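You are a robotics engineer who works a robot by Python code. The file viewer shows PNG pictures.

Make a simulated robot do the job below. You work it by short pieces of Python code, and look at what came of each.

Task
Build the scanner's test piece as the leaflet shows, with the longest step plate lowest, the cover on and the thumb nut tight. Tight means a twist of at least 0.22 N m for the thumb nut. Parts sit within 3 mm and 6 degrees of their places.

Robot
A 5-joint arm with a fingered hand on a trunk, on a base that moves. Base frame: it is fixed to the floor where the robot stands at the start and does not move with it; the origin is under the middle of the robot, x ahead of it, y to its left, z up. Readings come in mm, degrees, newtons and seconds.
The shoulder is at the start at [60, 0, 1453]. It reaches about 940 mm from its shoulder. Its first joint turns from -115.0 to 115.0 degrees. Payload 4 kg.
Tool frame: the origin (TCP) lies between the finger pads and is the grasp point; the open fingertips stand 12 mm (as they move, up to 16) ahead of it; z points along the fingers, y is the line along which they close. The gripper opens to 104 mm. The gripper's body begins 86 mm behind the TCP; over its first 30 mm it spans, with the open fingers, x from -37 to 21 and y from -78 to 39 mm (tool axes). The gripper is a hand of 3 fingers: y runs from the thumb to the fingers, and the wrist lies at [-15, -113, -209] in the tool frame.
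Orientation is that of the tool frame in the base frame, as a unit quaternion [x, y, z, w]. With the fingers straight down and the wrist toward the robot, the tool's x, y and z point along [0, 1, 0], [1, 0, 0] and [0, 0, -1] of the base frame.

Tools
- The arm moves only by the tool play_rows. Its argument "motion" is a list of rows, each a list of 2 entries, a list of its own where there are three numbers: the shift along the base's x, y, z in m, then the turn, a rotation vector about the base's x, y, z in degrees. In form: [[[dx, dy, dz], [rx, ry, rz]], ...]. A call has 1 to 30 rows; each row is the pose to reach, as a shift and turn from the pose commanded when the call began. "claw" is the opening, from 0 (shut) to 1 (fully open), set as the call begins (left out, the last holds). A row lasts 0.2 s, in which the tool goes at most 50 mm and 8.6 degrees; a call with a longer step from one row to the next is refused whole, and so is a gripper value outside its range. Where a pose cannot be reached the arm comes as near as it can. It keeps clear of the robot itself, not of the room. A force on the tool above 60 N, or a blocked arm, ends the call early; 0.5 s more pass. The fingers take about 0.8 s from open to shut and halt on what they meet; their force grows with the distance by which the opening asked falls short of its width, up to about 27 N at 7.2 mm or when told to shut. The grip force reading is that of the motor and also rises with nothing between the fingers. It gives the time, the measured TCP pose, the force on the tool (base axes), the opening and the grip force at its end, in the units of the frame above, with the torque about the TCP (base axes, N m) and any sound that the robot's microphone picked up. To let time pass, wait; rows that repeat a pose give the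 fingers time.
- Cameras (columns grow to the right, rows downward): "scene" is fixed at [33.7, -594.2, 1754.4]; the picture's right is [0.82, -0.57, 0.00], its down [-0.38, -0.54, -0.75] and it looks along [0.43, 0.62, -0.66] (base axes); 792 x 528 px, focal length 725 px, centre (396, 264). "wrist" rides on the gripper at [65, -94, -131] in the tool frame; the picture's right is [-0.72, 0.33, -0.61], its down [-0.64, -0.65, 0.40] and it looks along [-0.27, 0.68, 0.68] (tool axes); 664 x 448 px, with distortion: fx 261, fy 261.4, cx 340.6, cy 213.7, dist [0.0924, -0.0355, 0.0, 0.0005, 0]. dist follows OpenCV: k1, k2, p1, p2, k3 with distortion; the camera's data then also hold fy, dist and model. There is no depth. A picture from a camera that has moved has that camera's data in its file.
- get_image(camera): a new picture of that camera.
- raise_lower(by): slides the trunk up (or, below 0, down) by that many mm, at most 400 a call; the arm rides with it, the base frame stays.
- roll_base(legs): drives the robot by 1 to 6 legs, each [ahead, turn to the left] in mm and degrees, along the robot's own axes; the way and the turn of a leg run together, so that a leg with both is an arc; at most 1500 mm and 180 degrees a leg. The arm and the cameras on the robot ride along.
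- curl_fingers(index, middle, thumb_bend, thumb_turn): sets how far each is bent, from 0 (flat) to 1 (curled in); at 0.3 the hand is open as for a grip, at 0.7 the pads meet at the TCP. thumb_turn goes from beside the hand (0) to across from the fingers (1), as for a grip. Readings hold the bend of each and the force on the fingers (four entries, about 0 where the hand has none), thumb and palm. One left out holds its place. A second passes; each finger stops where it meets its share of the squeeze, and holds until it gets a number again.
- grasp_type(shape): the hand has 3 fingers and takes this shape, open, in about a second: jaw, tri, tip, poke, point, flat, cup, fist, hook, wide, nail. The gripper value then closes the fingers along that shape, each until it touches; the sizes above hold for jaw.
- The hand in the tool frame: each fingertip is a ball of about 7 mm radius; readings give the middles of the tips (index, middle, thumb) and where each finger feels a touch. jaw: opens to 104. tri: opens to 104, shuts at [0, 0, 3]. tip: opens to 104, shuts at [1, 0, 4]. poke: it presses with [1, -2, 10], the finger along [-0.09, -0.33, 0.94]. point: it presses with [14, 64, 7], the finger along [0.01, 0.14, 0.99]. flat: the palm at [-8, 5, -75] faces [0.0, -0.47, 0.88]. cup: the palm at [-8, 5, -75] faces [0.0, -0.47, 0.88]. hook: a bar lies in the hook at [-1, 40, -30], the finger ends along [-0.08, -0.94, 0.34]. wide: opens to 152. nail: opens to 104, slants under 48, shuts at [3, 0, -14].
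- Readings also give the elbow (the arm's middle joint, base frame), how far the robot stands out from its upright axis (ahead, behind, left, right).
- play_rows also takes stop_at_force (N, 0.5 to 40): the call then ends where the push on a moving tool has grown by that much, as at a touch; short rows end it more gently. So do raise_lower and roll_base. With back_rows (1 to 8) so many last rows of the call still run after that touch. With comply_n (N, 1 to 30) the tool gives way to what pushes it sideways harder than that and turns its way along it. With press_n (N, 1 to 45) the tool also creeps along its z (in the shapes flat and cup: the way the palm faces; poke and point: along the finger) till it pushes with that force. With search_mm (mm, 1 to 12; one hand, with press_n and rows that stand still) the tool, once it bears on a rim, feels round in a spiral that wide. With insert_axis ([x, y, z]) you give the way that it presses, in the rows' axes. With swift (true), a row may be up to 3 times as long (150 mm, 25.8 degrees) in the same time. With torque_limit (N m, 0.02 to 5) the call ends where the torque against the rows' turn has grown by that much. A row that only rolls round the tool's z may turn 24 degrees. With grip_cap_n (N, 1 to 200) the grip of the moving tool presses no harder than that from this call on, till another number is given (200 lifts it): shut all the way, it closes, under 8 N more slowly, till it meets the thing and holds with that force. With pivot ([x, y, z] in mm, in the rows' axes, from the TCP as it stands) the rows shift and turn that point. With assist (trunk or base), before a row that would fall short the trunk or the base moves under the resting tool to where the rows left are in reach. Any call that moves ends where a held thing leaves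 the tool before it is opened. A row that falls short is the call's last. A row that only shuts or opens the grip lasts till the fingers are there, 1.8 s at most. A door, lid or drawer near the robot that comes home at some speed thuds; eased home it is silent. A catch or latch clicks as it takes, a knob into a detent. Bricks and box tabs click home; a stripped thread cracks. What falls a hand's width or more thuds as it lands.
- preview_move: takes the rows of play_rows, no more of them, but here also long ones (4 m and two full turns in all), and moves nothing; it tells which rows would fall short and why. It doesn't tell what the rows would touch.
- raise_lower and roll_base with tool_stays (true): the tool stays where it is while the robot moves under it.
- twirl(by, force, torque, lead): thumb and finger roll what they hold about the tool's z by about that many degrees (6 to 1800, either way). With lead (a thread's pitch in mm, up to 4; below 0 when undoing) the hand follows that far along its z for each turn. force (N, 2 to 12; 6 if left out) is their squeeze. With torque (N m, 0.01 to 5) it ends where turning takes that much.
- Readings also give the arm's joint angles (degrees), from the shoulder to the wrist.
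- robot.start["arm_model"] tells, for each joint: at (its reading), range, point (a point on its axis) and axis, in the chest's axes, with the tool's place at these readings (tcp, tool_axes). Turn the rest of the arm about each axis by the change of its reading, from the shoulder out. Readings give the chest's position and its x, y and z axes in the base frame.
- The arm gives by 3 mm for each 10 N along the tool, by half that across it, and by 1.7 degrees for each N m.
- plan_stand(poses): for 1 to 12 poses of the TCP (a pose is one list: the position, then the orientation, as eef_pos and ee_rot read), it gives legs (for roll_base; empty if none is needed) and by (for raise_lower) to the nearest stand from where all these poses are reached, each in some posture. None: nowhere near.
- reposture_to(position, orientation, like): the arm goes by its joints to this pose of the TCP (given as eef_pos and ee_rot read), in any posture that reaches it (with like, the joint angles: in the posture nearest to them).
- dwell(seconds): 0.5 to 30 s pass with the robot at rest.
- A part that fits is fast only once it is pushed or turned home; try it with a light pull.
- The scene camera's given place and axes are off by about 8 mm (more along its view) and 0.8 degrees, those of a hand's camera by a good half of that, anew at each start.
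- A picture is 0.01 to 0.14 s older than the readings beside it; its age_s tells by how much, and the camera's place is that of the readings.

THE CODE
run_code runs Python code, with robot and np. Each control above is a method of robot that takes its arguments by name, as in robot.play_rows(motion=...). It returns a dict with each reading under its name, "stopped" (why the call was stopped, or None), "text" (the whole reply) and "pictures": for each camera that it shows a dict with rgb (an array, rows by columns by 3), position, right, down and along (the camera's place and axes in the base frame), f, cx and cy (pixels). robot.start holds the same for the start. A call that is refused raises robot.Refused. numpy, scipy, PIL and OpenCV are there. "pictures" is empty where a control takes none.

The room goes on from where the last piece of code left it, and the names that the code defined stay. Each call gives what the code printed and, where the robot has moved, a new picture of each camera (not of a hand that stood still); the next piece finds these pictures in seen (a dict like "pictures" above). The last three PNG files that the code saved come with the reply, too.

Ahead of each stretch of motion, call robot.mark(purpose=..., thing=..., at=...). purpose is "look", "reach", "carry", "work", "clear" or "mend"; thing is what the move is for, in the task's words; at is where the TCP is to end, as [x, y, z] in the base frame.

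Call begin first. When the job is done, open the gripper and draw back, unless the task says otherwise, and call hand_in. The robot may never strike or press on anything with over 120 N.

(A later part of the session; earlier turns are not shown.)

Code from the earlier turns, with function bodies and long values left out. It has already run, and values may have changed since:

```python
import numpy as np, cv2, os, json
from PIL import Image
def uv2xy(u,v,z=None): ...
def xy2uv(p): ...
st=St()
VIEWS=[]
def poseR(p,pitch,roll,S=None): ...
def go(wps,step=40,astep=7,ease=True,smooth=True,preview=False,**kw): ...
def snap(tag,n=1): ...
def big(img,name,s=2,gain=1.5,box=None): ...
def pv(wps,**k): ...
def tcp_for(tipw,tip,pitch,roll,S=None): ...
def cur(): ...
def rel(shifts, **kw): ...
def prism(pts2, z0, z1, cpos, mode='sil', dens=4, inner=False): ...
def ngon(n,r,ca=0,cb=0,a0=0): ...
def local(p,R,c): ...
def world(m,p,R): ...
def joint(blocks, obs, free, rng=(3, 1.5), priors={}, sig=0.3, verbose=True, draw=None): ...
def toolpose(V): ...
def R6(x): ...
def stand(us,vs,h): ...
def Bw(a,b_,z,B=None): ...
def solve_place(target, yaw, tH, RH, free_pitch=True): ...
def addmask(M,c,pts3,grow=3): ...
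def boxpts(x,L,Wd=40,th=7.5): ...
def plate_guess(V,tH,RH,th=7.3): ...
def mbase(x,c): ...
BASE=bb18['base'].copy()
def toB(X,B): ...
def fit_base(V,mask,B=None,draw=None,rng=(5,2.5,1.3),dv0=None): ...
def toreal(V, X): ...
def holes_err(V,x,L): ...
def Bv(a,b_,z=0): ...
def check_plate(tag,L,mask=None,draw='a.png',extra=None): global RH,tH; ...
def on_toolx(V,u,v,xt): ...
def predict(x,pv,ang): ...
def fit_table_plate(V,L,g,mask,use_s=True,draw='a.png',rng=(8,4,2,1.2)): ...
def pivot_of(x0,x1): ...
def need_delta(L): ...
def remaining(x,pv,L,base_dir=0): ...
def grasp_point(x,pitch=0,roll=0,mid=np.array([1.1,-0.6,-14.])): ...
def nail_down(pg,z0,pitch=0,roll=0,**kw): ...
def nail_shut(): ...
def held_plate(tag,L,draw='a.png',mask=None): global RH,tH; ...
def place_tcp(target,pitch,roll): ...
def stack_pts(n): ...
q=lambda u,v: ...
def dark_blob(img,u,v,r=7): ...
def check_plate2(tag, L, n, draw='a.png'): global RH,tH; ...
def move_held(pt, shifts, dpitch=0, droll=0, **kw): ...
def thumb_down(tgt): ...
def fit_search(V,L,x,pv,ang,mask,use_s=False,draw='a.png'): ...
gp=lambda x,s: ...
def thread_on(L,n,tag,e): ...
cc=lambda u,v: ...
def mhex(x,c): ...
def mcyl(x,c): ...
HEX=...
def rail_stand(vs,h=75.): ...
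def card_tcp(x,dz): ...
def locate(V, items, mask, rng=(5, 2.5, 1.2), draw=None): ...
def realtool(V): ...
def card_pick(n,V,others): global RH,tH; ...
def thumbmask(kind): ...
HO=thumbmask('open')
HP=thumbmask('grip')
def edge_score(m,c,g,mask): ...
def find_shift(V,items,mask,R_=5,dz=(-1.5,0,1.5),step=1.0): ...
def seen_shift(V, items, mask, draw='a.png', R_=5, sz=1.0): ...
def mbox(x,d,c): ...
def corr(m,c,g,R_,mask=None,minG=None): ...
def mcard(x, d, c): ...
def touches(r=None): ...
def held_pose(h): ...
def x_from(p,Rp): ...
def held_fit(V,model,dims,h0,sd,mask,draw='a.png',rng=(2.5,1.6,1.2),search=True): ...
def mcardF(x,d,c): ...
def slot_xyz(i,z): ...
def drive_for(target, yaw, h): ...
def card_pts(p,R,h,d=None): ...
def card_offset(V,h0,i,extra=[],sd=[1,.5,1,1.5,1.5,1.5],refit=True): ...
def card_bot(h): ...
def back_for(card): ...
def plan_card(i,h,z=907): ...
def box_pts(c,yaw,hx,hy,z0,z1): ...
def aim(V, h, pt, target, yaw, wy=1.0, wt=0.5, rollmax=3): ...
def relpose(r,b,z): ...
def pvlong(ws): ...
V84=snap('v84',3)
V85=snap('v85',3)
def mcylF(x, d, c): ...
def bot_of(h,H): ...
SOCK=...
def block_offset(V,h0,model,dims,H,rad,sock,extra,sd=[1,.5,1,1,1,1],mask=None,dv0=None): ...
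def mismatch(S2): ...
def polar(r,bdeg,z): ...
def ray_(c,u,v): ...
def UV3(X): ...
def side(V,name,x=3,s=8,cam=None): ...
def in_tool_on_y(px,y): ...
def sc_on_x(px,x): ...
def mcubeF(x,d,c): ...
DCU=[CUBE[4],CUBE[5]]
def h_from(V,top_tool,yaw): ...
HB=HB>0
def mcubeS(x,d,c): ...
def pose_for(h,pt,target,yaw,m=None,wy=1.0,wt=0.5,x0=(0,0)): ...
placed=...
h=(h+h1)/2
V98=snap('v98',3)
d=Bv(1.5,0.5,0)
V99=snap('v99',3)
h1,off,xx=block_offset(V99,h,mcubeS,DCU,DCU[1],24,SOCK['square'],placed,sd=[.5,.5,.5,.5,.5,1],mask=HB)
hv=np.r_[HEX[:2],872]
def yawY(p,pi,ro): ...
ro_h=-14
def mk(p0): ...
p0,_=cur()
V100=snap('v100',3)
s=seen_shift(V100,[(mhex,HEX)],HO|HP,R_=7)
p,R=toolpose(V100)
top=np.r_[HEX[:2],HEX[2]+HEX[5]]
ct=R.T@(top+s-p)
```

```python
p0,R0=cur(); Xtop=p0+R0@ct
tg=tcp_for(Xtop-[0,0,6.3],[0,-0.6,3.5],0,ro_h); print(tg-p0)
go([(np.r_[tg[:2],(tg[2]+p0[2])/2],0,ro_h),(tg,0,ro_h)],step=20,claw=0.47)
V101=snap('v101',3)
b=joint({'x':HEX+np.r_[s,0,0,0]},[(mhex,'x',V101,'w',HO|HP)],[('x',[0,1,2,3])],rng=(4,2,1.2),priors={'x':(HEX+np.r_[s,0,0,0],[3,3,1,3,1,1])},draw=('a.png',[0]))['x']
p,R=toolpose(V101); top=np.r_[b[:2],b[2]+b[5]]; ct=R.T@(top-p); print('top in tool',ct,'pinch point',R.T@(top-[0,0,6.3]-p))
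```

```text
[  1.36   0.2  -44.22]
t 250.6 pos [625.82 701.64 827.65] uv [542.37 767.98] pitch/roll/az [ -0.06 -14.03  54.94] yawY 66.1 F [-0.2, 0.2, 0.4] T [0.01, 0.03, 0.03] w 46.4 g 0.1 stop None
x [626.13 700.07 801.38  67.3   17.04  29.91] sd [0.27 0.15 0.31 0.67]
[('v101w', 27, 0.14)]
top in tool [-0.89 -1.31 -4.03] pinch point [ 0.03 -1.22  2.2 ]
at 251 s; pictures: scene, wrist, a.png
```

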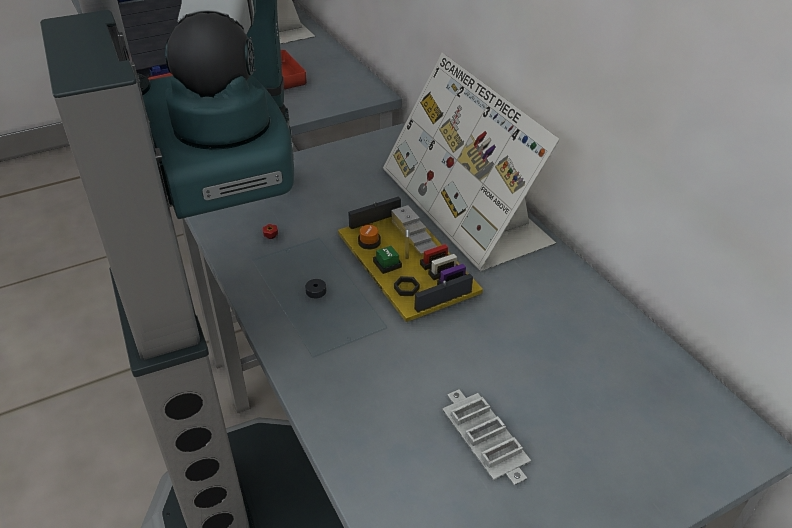

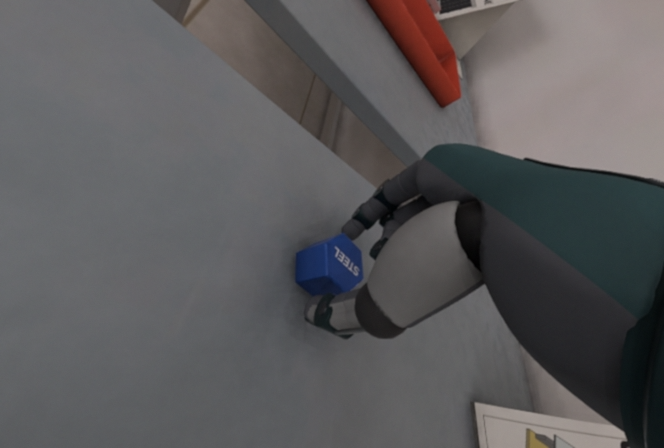

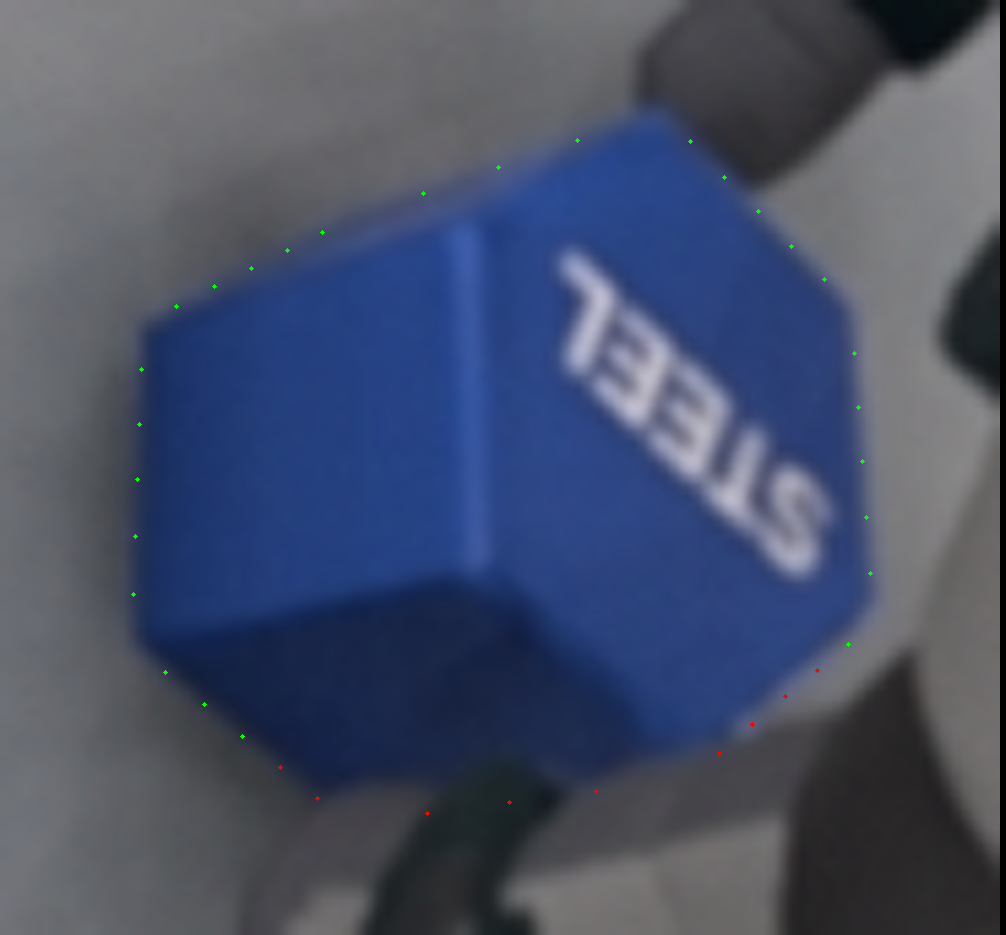

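```python
r=rel([[0,0,0]]*4,claw=0,grip_cap_n=10)
V102=snap('v102',3)
def mhexS(x,d,c):
    R=R6(x); return world(prism(ngon(6,d[0]/np.cos(np.pi/6),0,0,30),-d[1],0,local(x[:3],R,c),'sil',7),x[:3],R)
DHX=[HEX[4],HEX[5]]
h=h_from(V101,ct,b[3]); print(h)
h=held_fit(V102,mhexS,DHX,h,[1,1,1,.3,.3,1.5],HB,draw='a.png',search=False)
tg,pi_,ro_=pose_for(h,bot_of(h,DHX[1]),SOCK['hex']+Bv(0,0,13),BASE[3],60,wt=1.0,x0=(0,-14))
p0,_=cur()
wps=[(p0+[0,0,20],0,-14),(np.r_[uv2xy(548,730),885],0,-14),(np.r_[uv2xy(580,540),897],0,-14),(np.r_[uv2xy(600,380),895],0,-14),(tg+Bv(-2,12,16),pi_,ro_),(tg,pi_,ro_)]
print(pv(wps,step=32))
```

```text
t 252.6 pos [625.66 702.01 827.45] uv [542.16 768.33] pitch/roll/az [ -0.06 -14.    54.98] yawY 66.1 F [-0.9, -0.1, -0.1] T [-0.01, -0.01, 0.02] w 26.8 g 9.7 stop None
   ['mean force: [-0.16, -0.1, 0.19]', 'touch: [[-0.8, 17.4, 3.9], -, [0.0, -16.5, 3.0]]']
[-0.89 -1.31 -4.03 -0.95  8.4  -1.16]
h [-1.23 -1.85 -4.11 -0.87  8.27 -0.34] sd [0.17 0.23 0.27 0.29 0.29 0.61]
[('v102w', 33, 0.14)]
pose [640.68 230.95 865.66  -0.05 -14.4 ] left: yaw -0.2033309935256753 tilt [-0.32  0.11]
every row is in reach
at 253 s; pictures: scene, wrist, a.png
```

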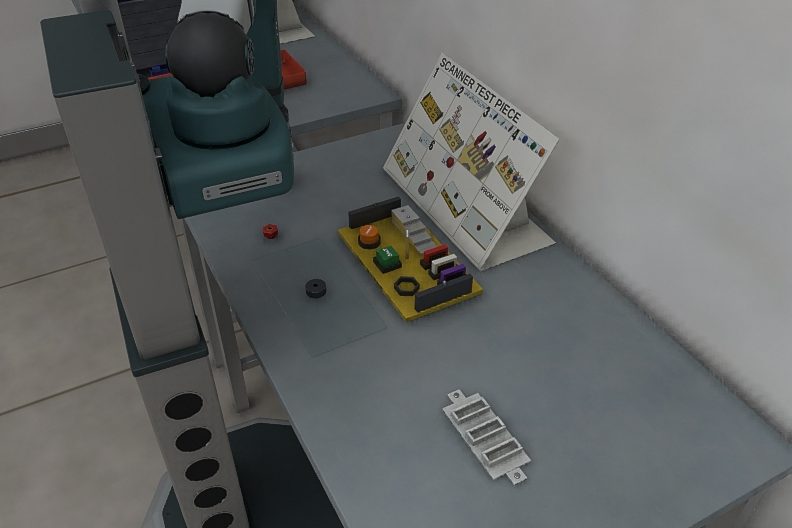

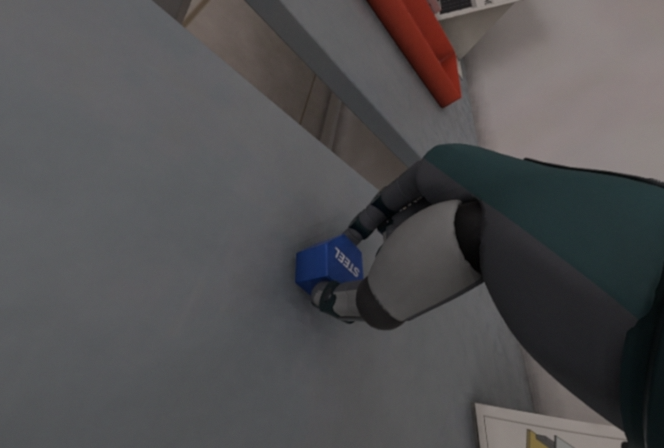

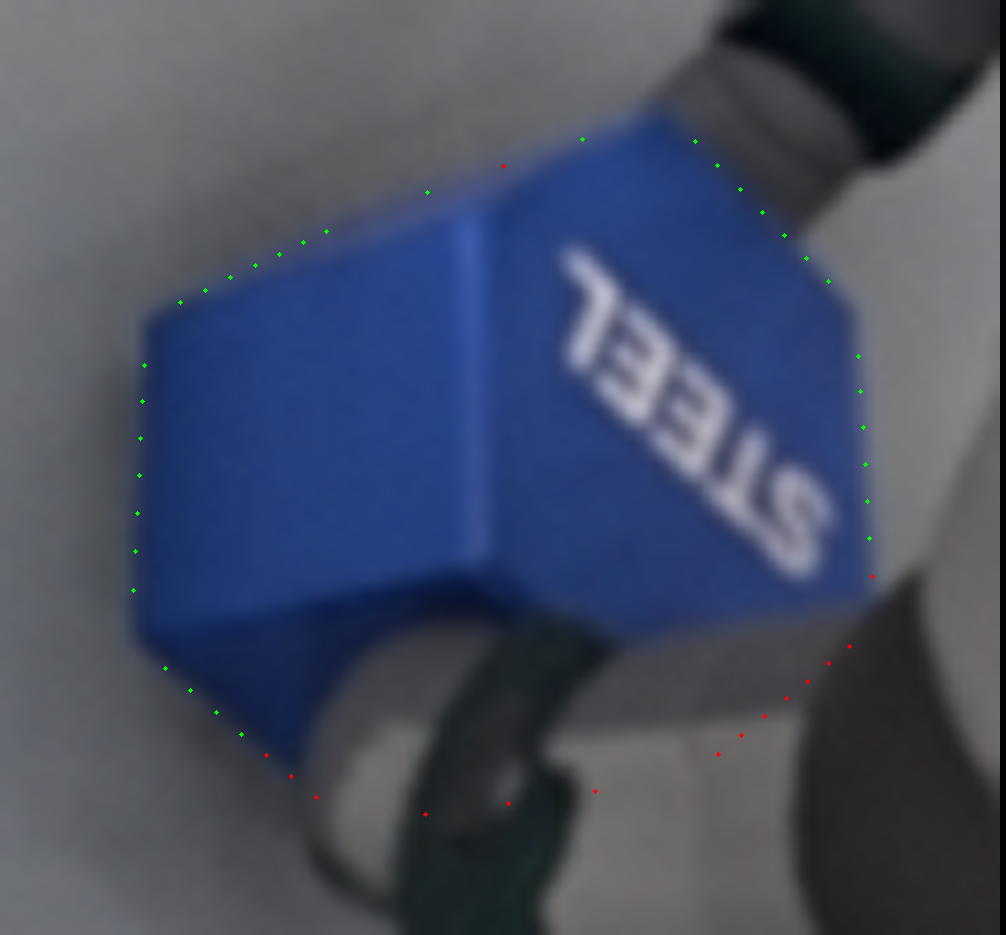

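```python
print(st.r['fingertips'])
robot.mark(purpose='carry',thing='blue hex block',at=[float(x) for x in tg+[0,0,-25]])
go(wps,step=32)
V103=snap('v103',3)
print(st.r['fingertips'])
placed.append(box_pts(SOCK['square'],BASE[3],17.5,17.5,827,846.5))
h1,off,xx=block_offset(V103,h,mhexS,DHX,DHX[1],20,SOCK['hex'],placed,sd=[1,.7,1,1,1,1.5],mask=HB)
```

```text
[[-1.6, 20.9, 4.4], [-9.1, -3.8, -56.9], [-0.9, -23.5, 3.2]]
t 257.1 pos [640.24 231.74 865.58] uv [609.89 302.72] pitch/roll/az [  0.32 -13.93 -18.39] yawY -7.4 F [-0.5, 0.6, -2.4] T [-0.02, 0.03, -0.03] w 26.6 g 10.0 stop None
   ['touch: [[-0.8, 17.1, 4.6], -, [-1.3, -17.8, 3.2]]']
[[-1.6, 20.9, 4.4], [-8.8, -2.6, -58.4], [-1.2, -22.9, 2.8]]
h [-1.44 -2.71 -4.74 -0.93  8.48 -1.6 ] sd [0.27 0.3  0.27 0.71 0.69 0.61]
[('v103w', 33, 0.1)]
dv_v103 [ 2.26  1.18  0.04  0.06 -0.01  0.05] sd [0.22 0.27 0.11 0.06 0.06 0.05]
[('v103w', 98, 0.1)]
top-sock [-1.47 -1.02 44.28] bot-sock [-1.31 -0.98 14.38] yaw 0.8535587390998973 tilt [ 0.03 -0.31]
at 257 s; pictures: scene, wrist, a.png, b.png
```

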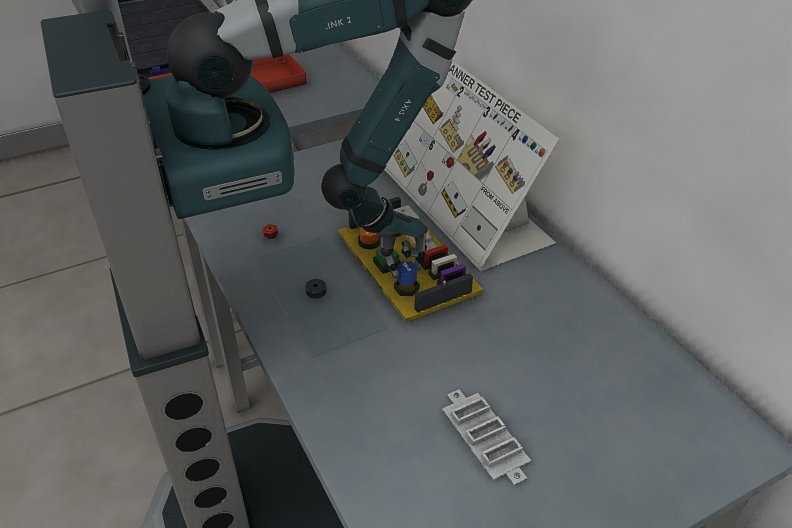

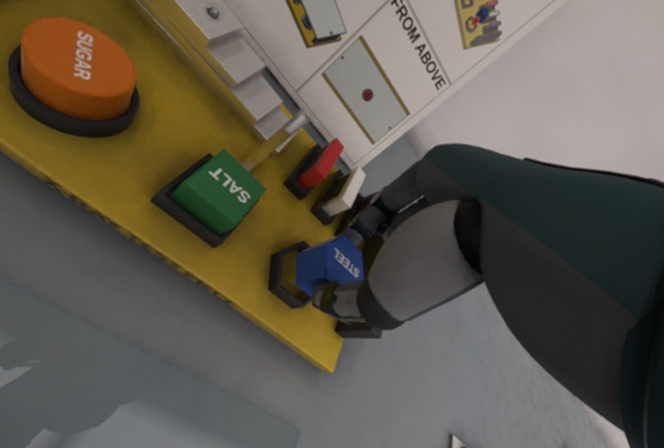

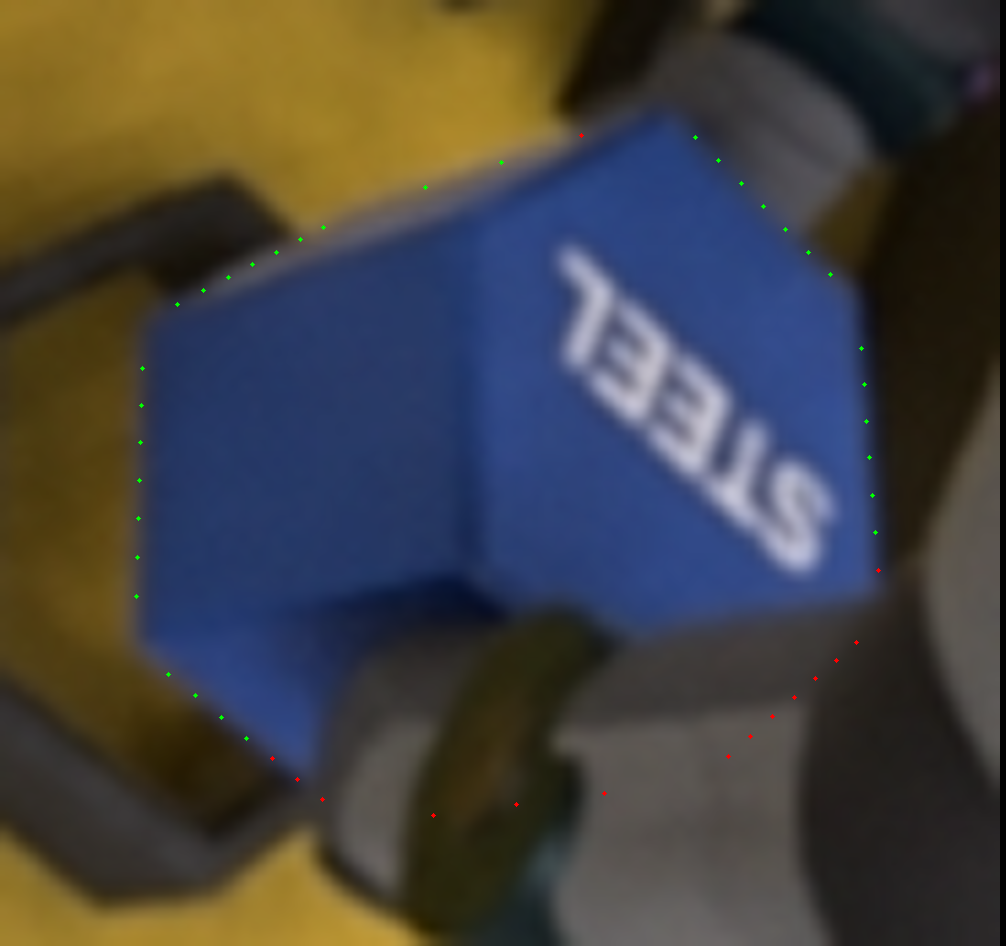

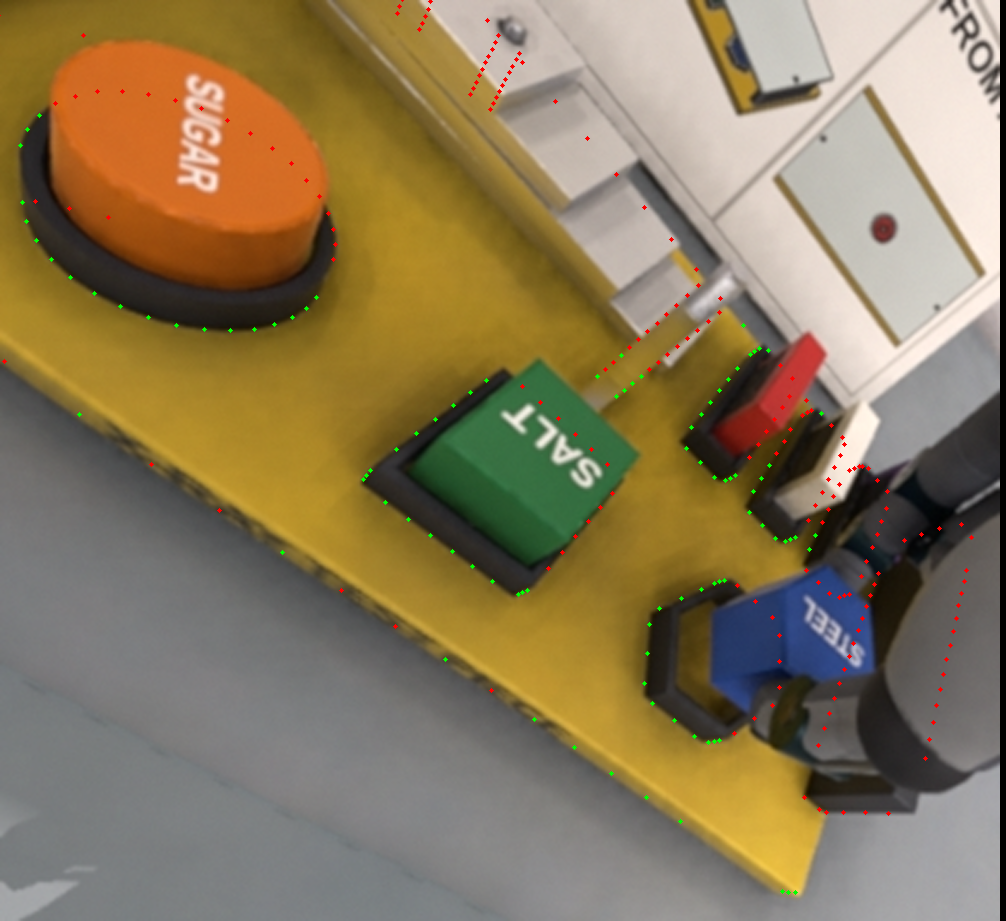

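```python
h0=h1.copy(); h0[:3]+=np.array([-65,94,131])/94*(1.3); print(h0)
h1,off,xx=block_offset(V103,h0,mhexS,DHX,DHX[1],20,SOCK['hex'],placed,sd=[1,.05,1,1,1,1.5],mask=HB)
h=h1.copy()
d=Bv(-off[0],-off[1]-0.2,0); dz=off[2]-3.5
move_held(bot_of(h,DHX[1]),[d*0.6+[0,0,-dz*.3],d+[0,0,-dz*.75],d+[0,0,-dz]],droll=0.5)
V104=snap('v104',3)
h1,off,xx=block_offset(V104,h,mhexS,DHX,DHX[1],20,SOCK['hex'],placed,sd=[1,.05,1,1,1,1.5],mask=HB)
```

```text
[-2.34 -1.41 -2.93 -0.93  8.48 -1.6 ]
h [-1.78 -1.42 -3.54  0.23  8.76 -1.23] sd [0.28 0.05 0.27 0.63 0.75 0.68]
[('v103w', 33, 0.32)]
dv_v103 [ 2.25  1.18  0.03  0.06 -0.01  0.06] sd [0.22 0.27 0.11 0.06 0.06 0.05]
[('v103w', 98, 0.1)]
top-sock [-0.21 -1.54 43.13] bot-sock [-0.64 -1.36 13.23] yaw 0.40100694732580067 tilt [0.44 0.77]
t 258.2 pos [640.91 230.75 856.11] uv [610.67 301.82] pitch/roll/az [  0.11 -13.96 -18.71] yawY -7.5 F [-0.6, 0.5, -3.0] T [-0.01, -0.01, 0.05] w 26.6 g 10.3 stop None
   ['touch: [[-1.1, 16.7, 3.8], -, [-1.6, -18.3, 3.4]]']
h [-1.64 -1.43 -3.61  0.69  9.02 -1.41] sd [0.27 0.05 0.26 0.53 0.67 0.61]
[('v104w', 33, 0.17)]
dv_v104 [ 0.84  0.96  0.75  0.1  -0.08  0.05] sd [0.21 0.26 0.11 0.07 0.06 0.05]
[('v104w', 97, 0.18)]
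top-sock [ 0.18 -1.26 32.92] bot-sock [-0.58 -0.81  3.03] yaw 0.39242065150039274 tilt [1.01 1.36]
at 258 s; pictures: scene, wrist, a.png, b.png
```

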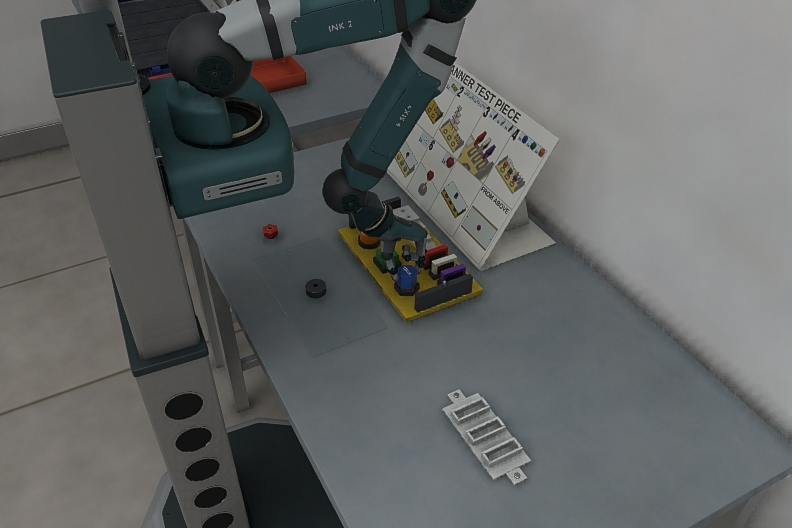

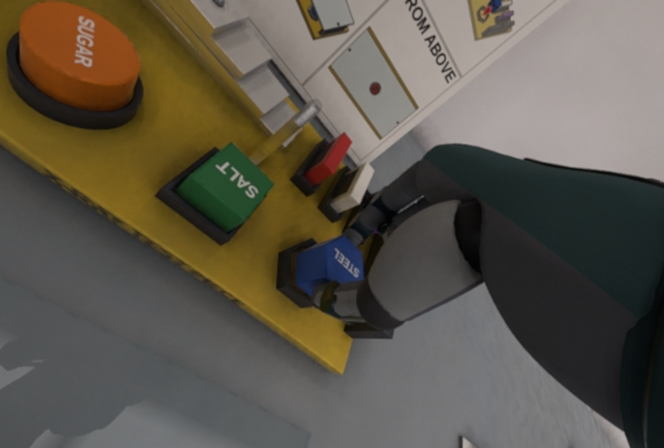

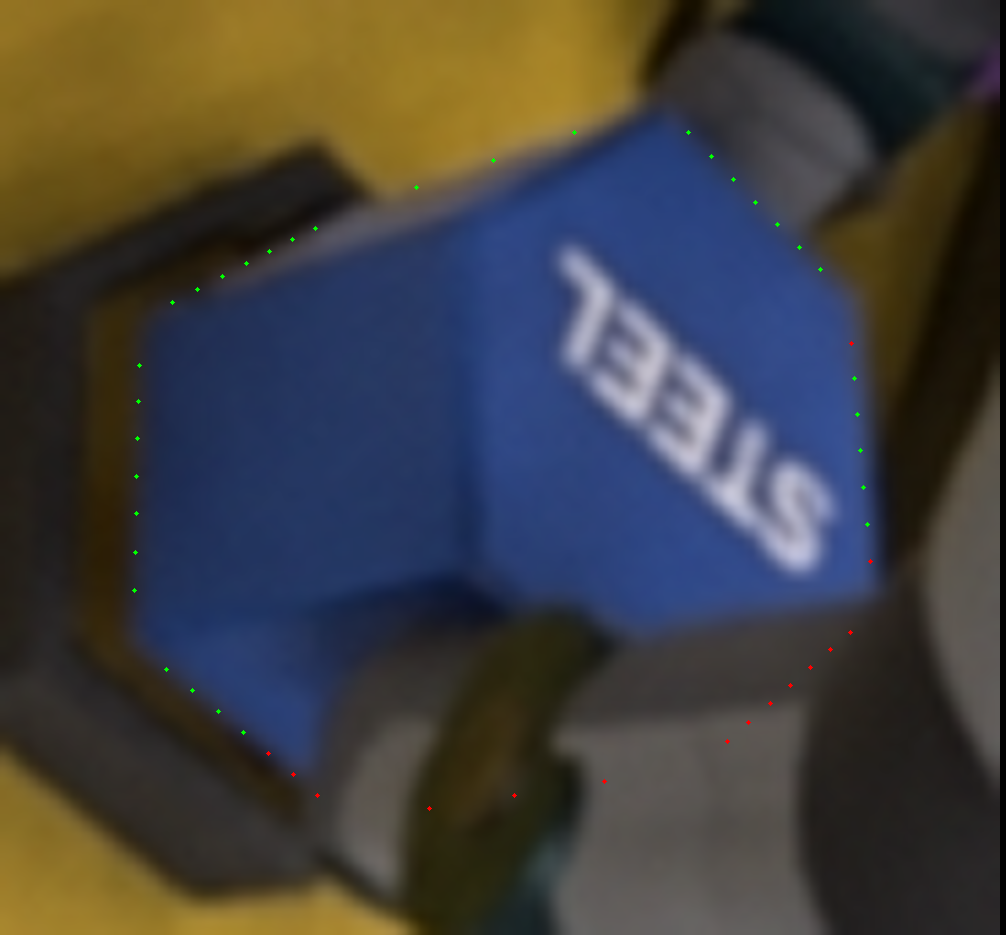

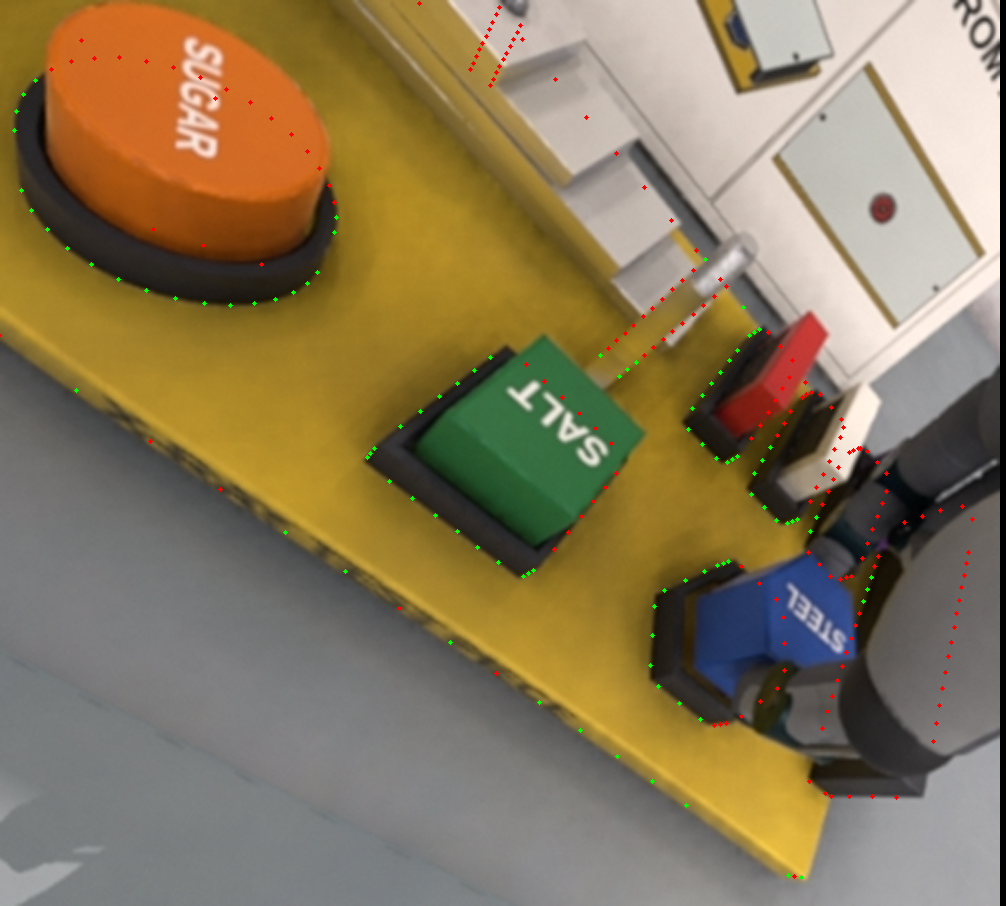

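```python
h=h1.copy()
d=Bv(1.0,0.6,0)
r=move_held(bot_of(h,DHX[1]),[d+[0,0,-z] for z in(1,3.5,6.5,9.5,12.5,14.5,16,17.5)],stop_at_force=3.5)
V105=snap('v105',3)
h1,off,xx=block_offset(V105,h,mhexS,DHX,DHX[1],20,SOCK['hex'],placed,sd=[.5,.05,.5,.5,.5,1],mask=HB)
```

```text
t 260.4 pos [642.27 231.16 841.09] uv [611.97 302.38] pitch/roll/az [  0.07 -13.89 -18.53] yawY -7.4 F [-0.1, 0.3, -2.5] T [0.0, 0.01, -0.01] w 27.1 g 9.6 stop stopped in row 8: the force on the tool changed by as much as was asked; the commanded pose now lies on the row's line, as far along as the tool got
   ['touch: [[-0.7, 15.7, 4.1], -, [-0.8, -18.3, 2.4]]', "stopped in row 8: the force on the tool changed by as much as was asked; the commanded pose now lies on the row's line, as far along as the tool got"]
h [-2.18 -1.43 -3.8   0.5   8.86 -1.57] sd [0.22 0.05 0.2  0.45 0.43 0.77]
[('v105w', 21, 0.13)]
dv_v105 [ 1.    0.57 -0.91  0.01 -0.05  0.12] sd [0.18 0.22 0.09 0.06 0.05 0.05]
[('v105w', 102, 0.12)]
top-sock [ 1.36 -1.46 18.64] bot-sock [  0.66  -1.08 -11.25] yaw 0.5825520785662874 tilt [0.87 1.25]
at 260 s; pictures: scene, wrist, a.png, b.png
```

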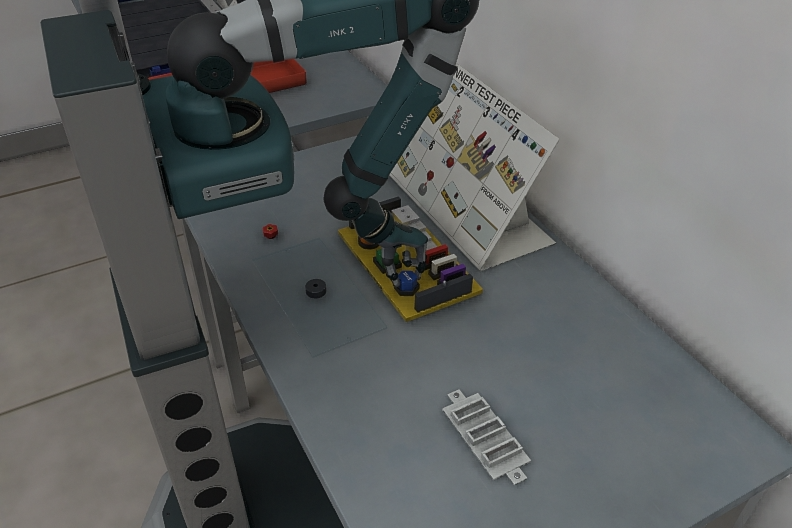

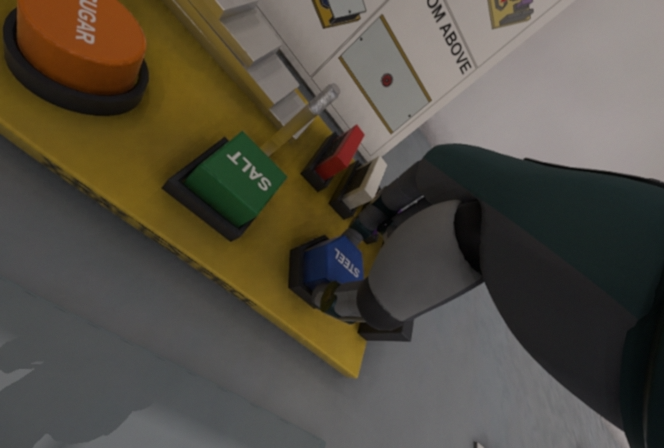

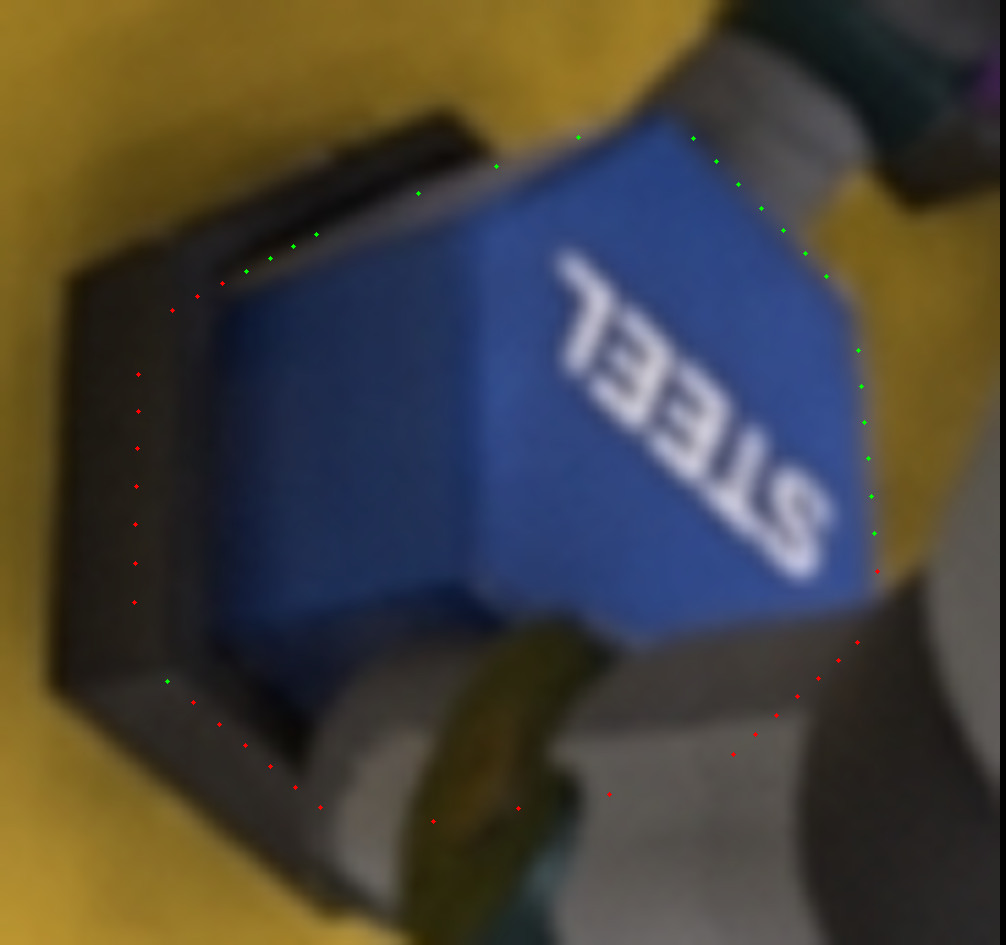

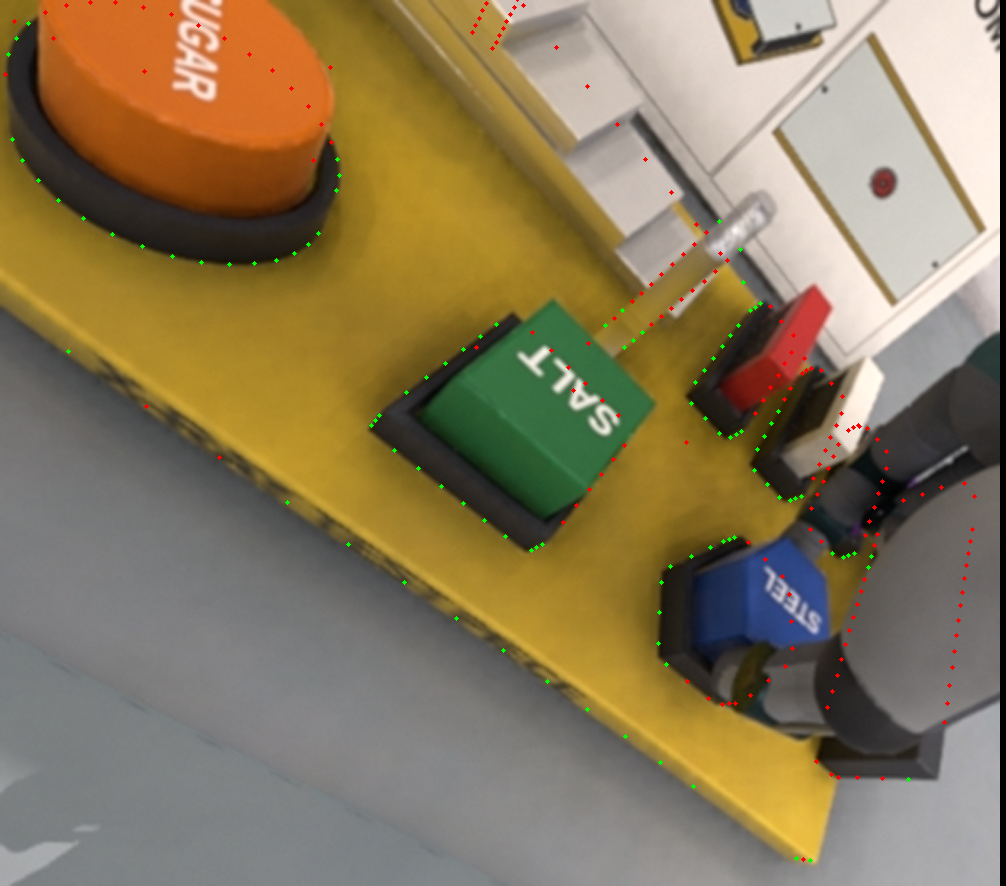

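```python
Vs=snap('v106',6)
big(Vs['s']['rgb'],'a.png',s=7,gain=1.8,box=(235,210,405,365))
def enh(img,box,s=3):
    a=img[box[1]:box[3],box[0]:box[2]].astype(np.float32); a=cv2.resize(a,None,fx=s,fy=s,interpolation=cv2.INTER_CUBIC)
    m=cv2.GaussianBlur(a,(0,0),25); return np.clip((a-m)*6+128,0,255).astype(np.uint8)
Image.fromarray(np.hstack([enh(V85['w']['rgb'],(0,100,160,448)),enh(V84['w']['rgb'],(0,100,160,448))])).save('b.png')
print([(v['tag'],np.round(xy2uv(v['p'][:2])).tolist(),round(v['p'][2])) for v in VIEWS])
```

```text
[('start', [107.0, 286.0], 957), ('v1', [357.0, 384.0], 955), ('v2', [544.0, 279.0], 983), ('v3', [691.0, 112.0], 1041), ('v4', [771.0, 112.0], 834), ('v5', [759.0, 22.0], 822), ('v6', [710.0, -20.0], 823), ('v7', [642.0, 45.0], 831), ('v8', [643.0, 46.0], 813), ('v9', [642.0, 44.0], 923), ('v10', [643.0, 44.0], 819), ('v11', [678.0, 48.0], 816), ('v12', [669.0, 28.0], 822), ('v13', [672.0, 30.0], 794), ('v14', [670.0, 30.0], 793), ('v15', [670.0, 30.0], 810), ('v16', [531.0, 863.0], 921), ('v17', [688.0, 629.0], 916), ('v18', [704.0, 433.0], 856), ('v19', [703.0, 436.0], 848), ('v20', [704.0, 435.0], 833), ('v21', [703.0, 436.0], 808), ('v22', [701.0, 439.0], 869), ('v23', [570.0, 696.0], 835), ('v24', [577.0, 697.0], 822), ('v25', [638.0, 629.0], 823), ('v26', [663.0, 626.0], 824), ('v27', [628.0, 660.0], 827), ('v28', [630.0, 661.0], 795), ('v29', [630.0, 660.0], 815), ('v30', [703.0, 447.0], 849), ('v31a', [705.0, 448.0], 847), ('v31b', [703.0, 448.0], 836), ('v32', [703.0, 447.0], 839), ('v33', [704.0, 447.0], 841), ('v34', [703.0, 449.0], 831), ('v35', [703.0, 448.0], 817), ('v36', [701.0, 444.0], 891), ('v37', [433.0, 28.0], 832), ('v38', [433.0, 27.0], 832), ('v39', [471.0, -47.0], 822), ('v40', [400.0, -101.0], 824), ('v41', [364.0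, -90.0], 824), ('v42', [368.0, -9.0], 827), ('v43', [367.0, -12.0], 800), ('v44', [367.0, -10.0], 793), ('v45', [368.0, -12.0], 815), ('v46', [703.0, 465.0], 853), ('v47a', [702.0, 464.0], 844), ('v47b', [704.0, 465.0], 833), ('v48', [705.0, 465.0], 823), ('v49', [697.0, 462.0], 888), ('v50', [383.0, 43.0], 836), ('v51', [409.0, 72.0], 824), ('v52', [416.0, 94.0], 824), ('v53', [359.0, 145.0], 828), ('v54', [359.0, 144.0], 794), ('v55', [359.0, 145.0], 814), ('v56', [705.0, 470.0], 853), ('v57', [704.0, 474.0], 847), ('v58', [703.0, 475.0], 843), ('v59', [703.0, 475.0], 832), ('v60', [683.0, 473.0], 902), ('v61', [559.0, -46.0], 863), ('v62', [564.0, -45.0], 827), ('v63', [560.0, -46.0], 836), ('v64', [559.0, -47.0], 907), ('v65', [695.0, 271.0], 866), ('v66', [699.0, 274.0], 861), ('v67', [699.0, 274.0], 854), ('v68', [699.0, 273.0], 846), ('v69', [698.0, 275.0], 844), ('v70', [637.0, 293.0], 885), ('v71', [560.0, -3.0], 884), ('v72', [562.0, 0.0], 835), ('v73', [615.0, -11.0], 903), ('v74', [693.0, 294.0], 902), ('v75', [699.0, 309.0], 859), ('v76', [699.0, 308.0], 843), ('v77', [656.0, 297.0], 887), ('v78', [559.0, -87.0], 887), ('v79', [561.0, -91.0], 834), ('v80', [585.0, -85.0], 902), ('v81', [695.0, 335.0], 900), ('v82', [697.0, 342.0], 860), ('v83', [699.0, 341.0], 843), ('v84', [480.0, 111.0], 872), ('v85', [479.0, 110.0], 830), ('v86', [479.0, 110.0], 826), ('v87', [609.0, 458.0], 870), ('v88', [611.0, 464.0], 860), ('v89', [612.0, 462.0], 842), ('v90', [612.0, 463.0], 917), ('v91', [558.0, -137.0], 918), ('v92', [886.0, 178.0], 873), ('v93', [886.0, 181.0], 829), ('v94', [889.0, 183.0], 827), ('v95', [889.0, 183.0], 827), ('v96', [609.0, 385.0], 865), ('v97', [610.0, 386.0], 856), ('v98', [610.0, 385.0], 853), ('v99', [611.0, 385.0], 842), ('v100', [542.0, 767.0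], 872), ('v101', [542.0, 768.0], 828), ('v102', [542.0, 768.0], 827), ('v103', [610.0, 303.0], 866), ('v104', [611.0, 302.0], 856), ('v105', [612.0, 302.0], 841), ('v106', [612.0, 302.0], 841)]
at 260 s; pictures: a.png, b.png
```

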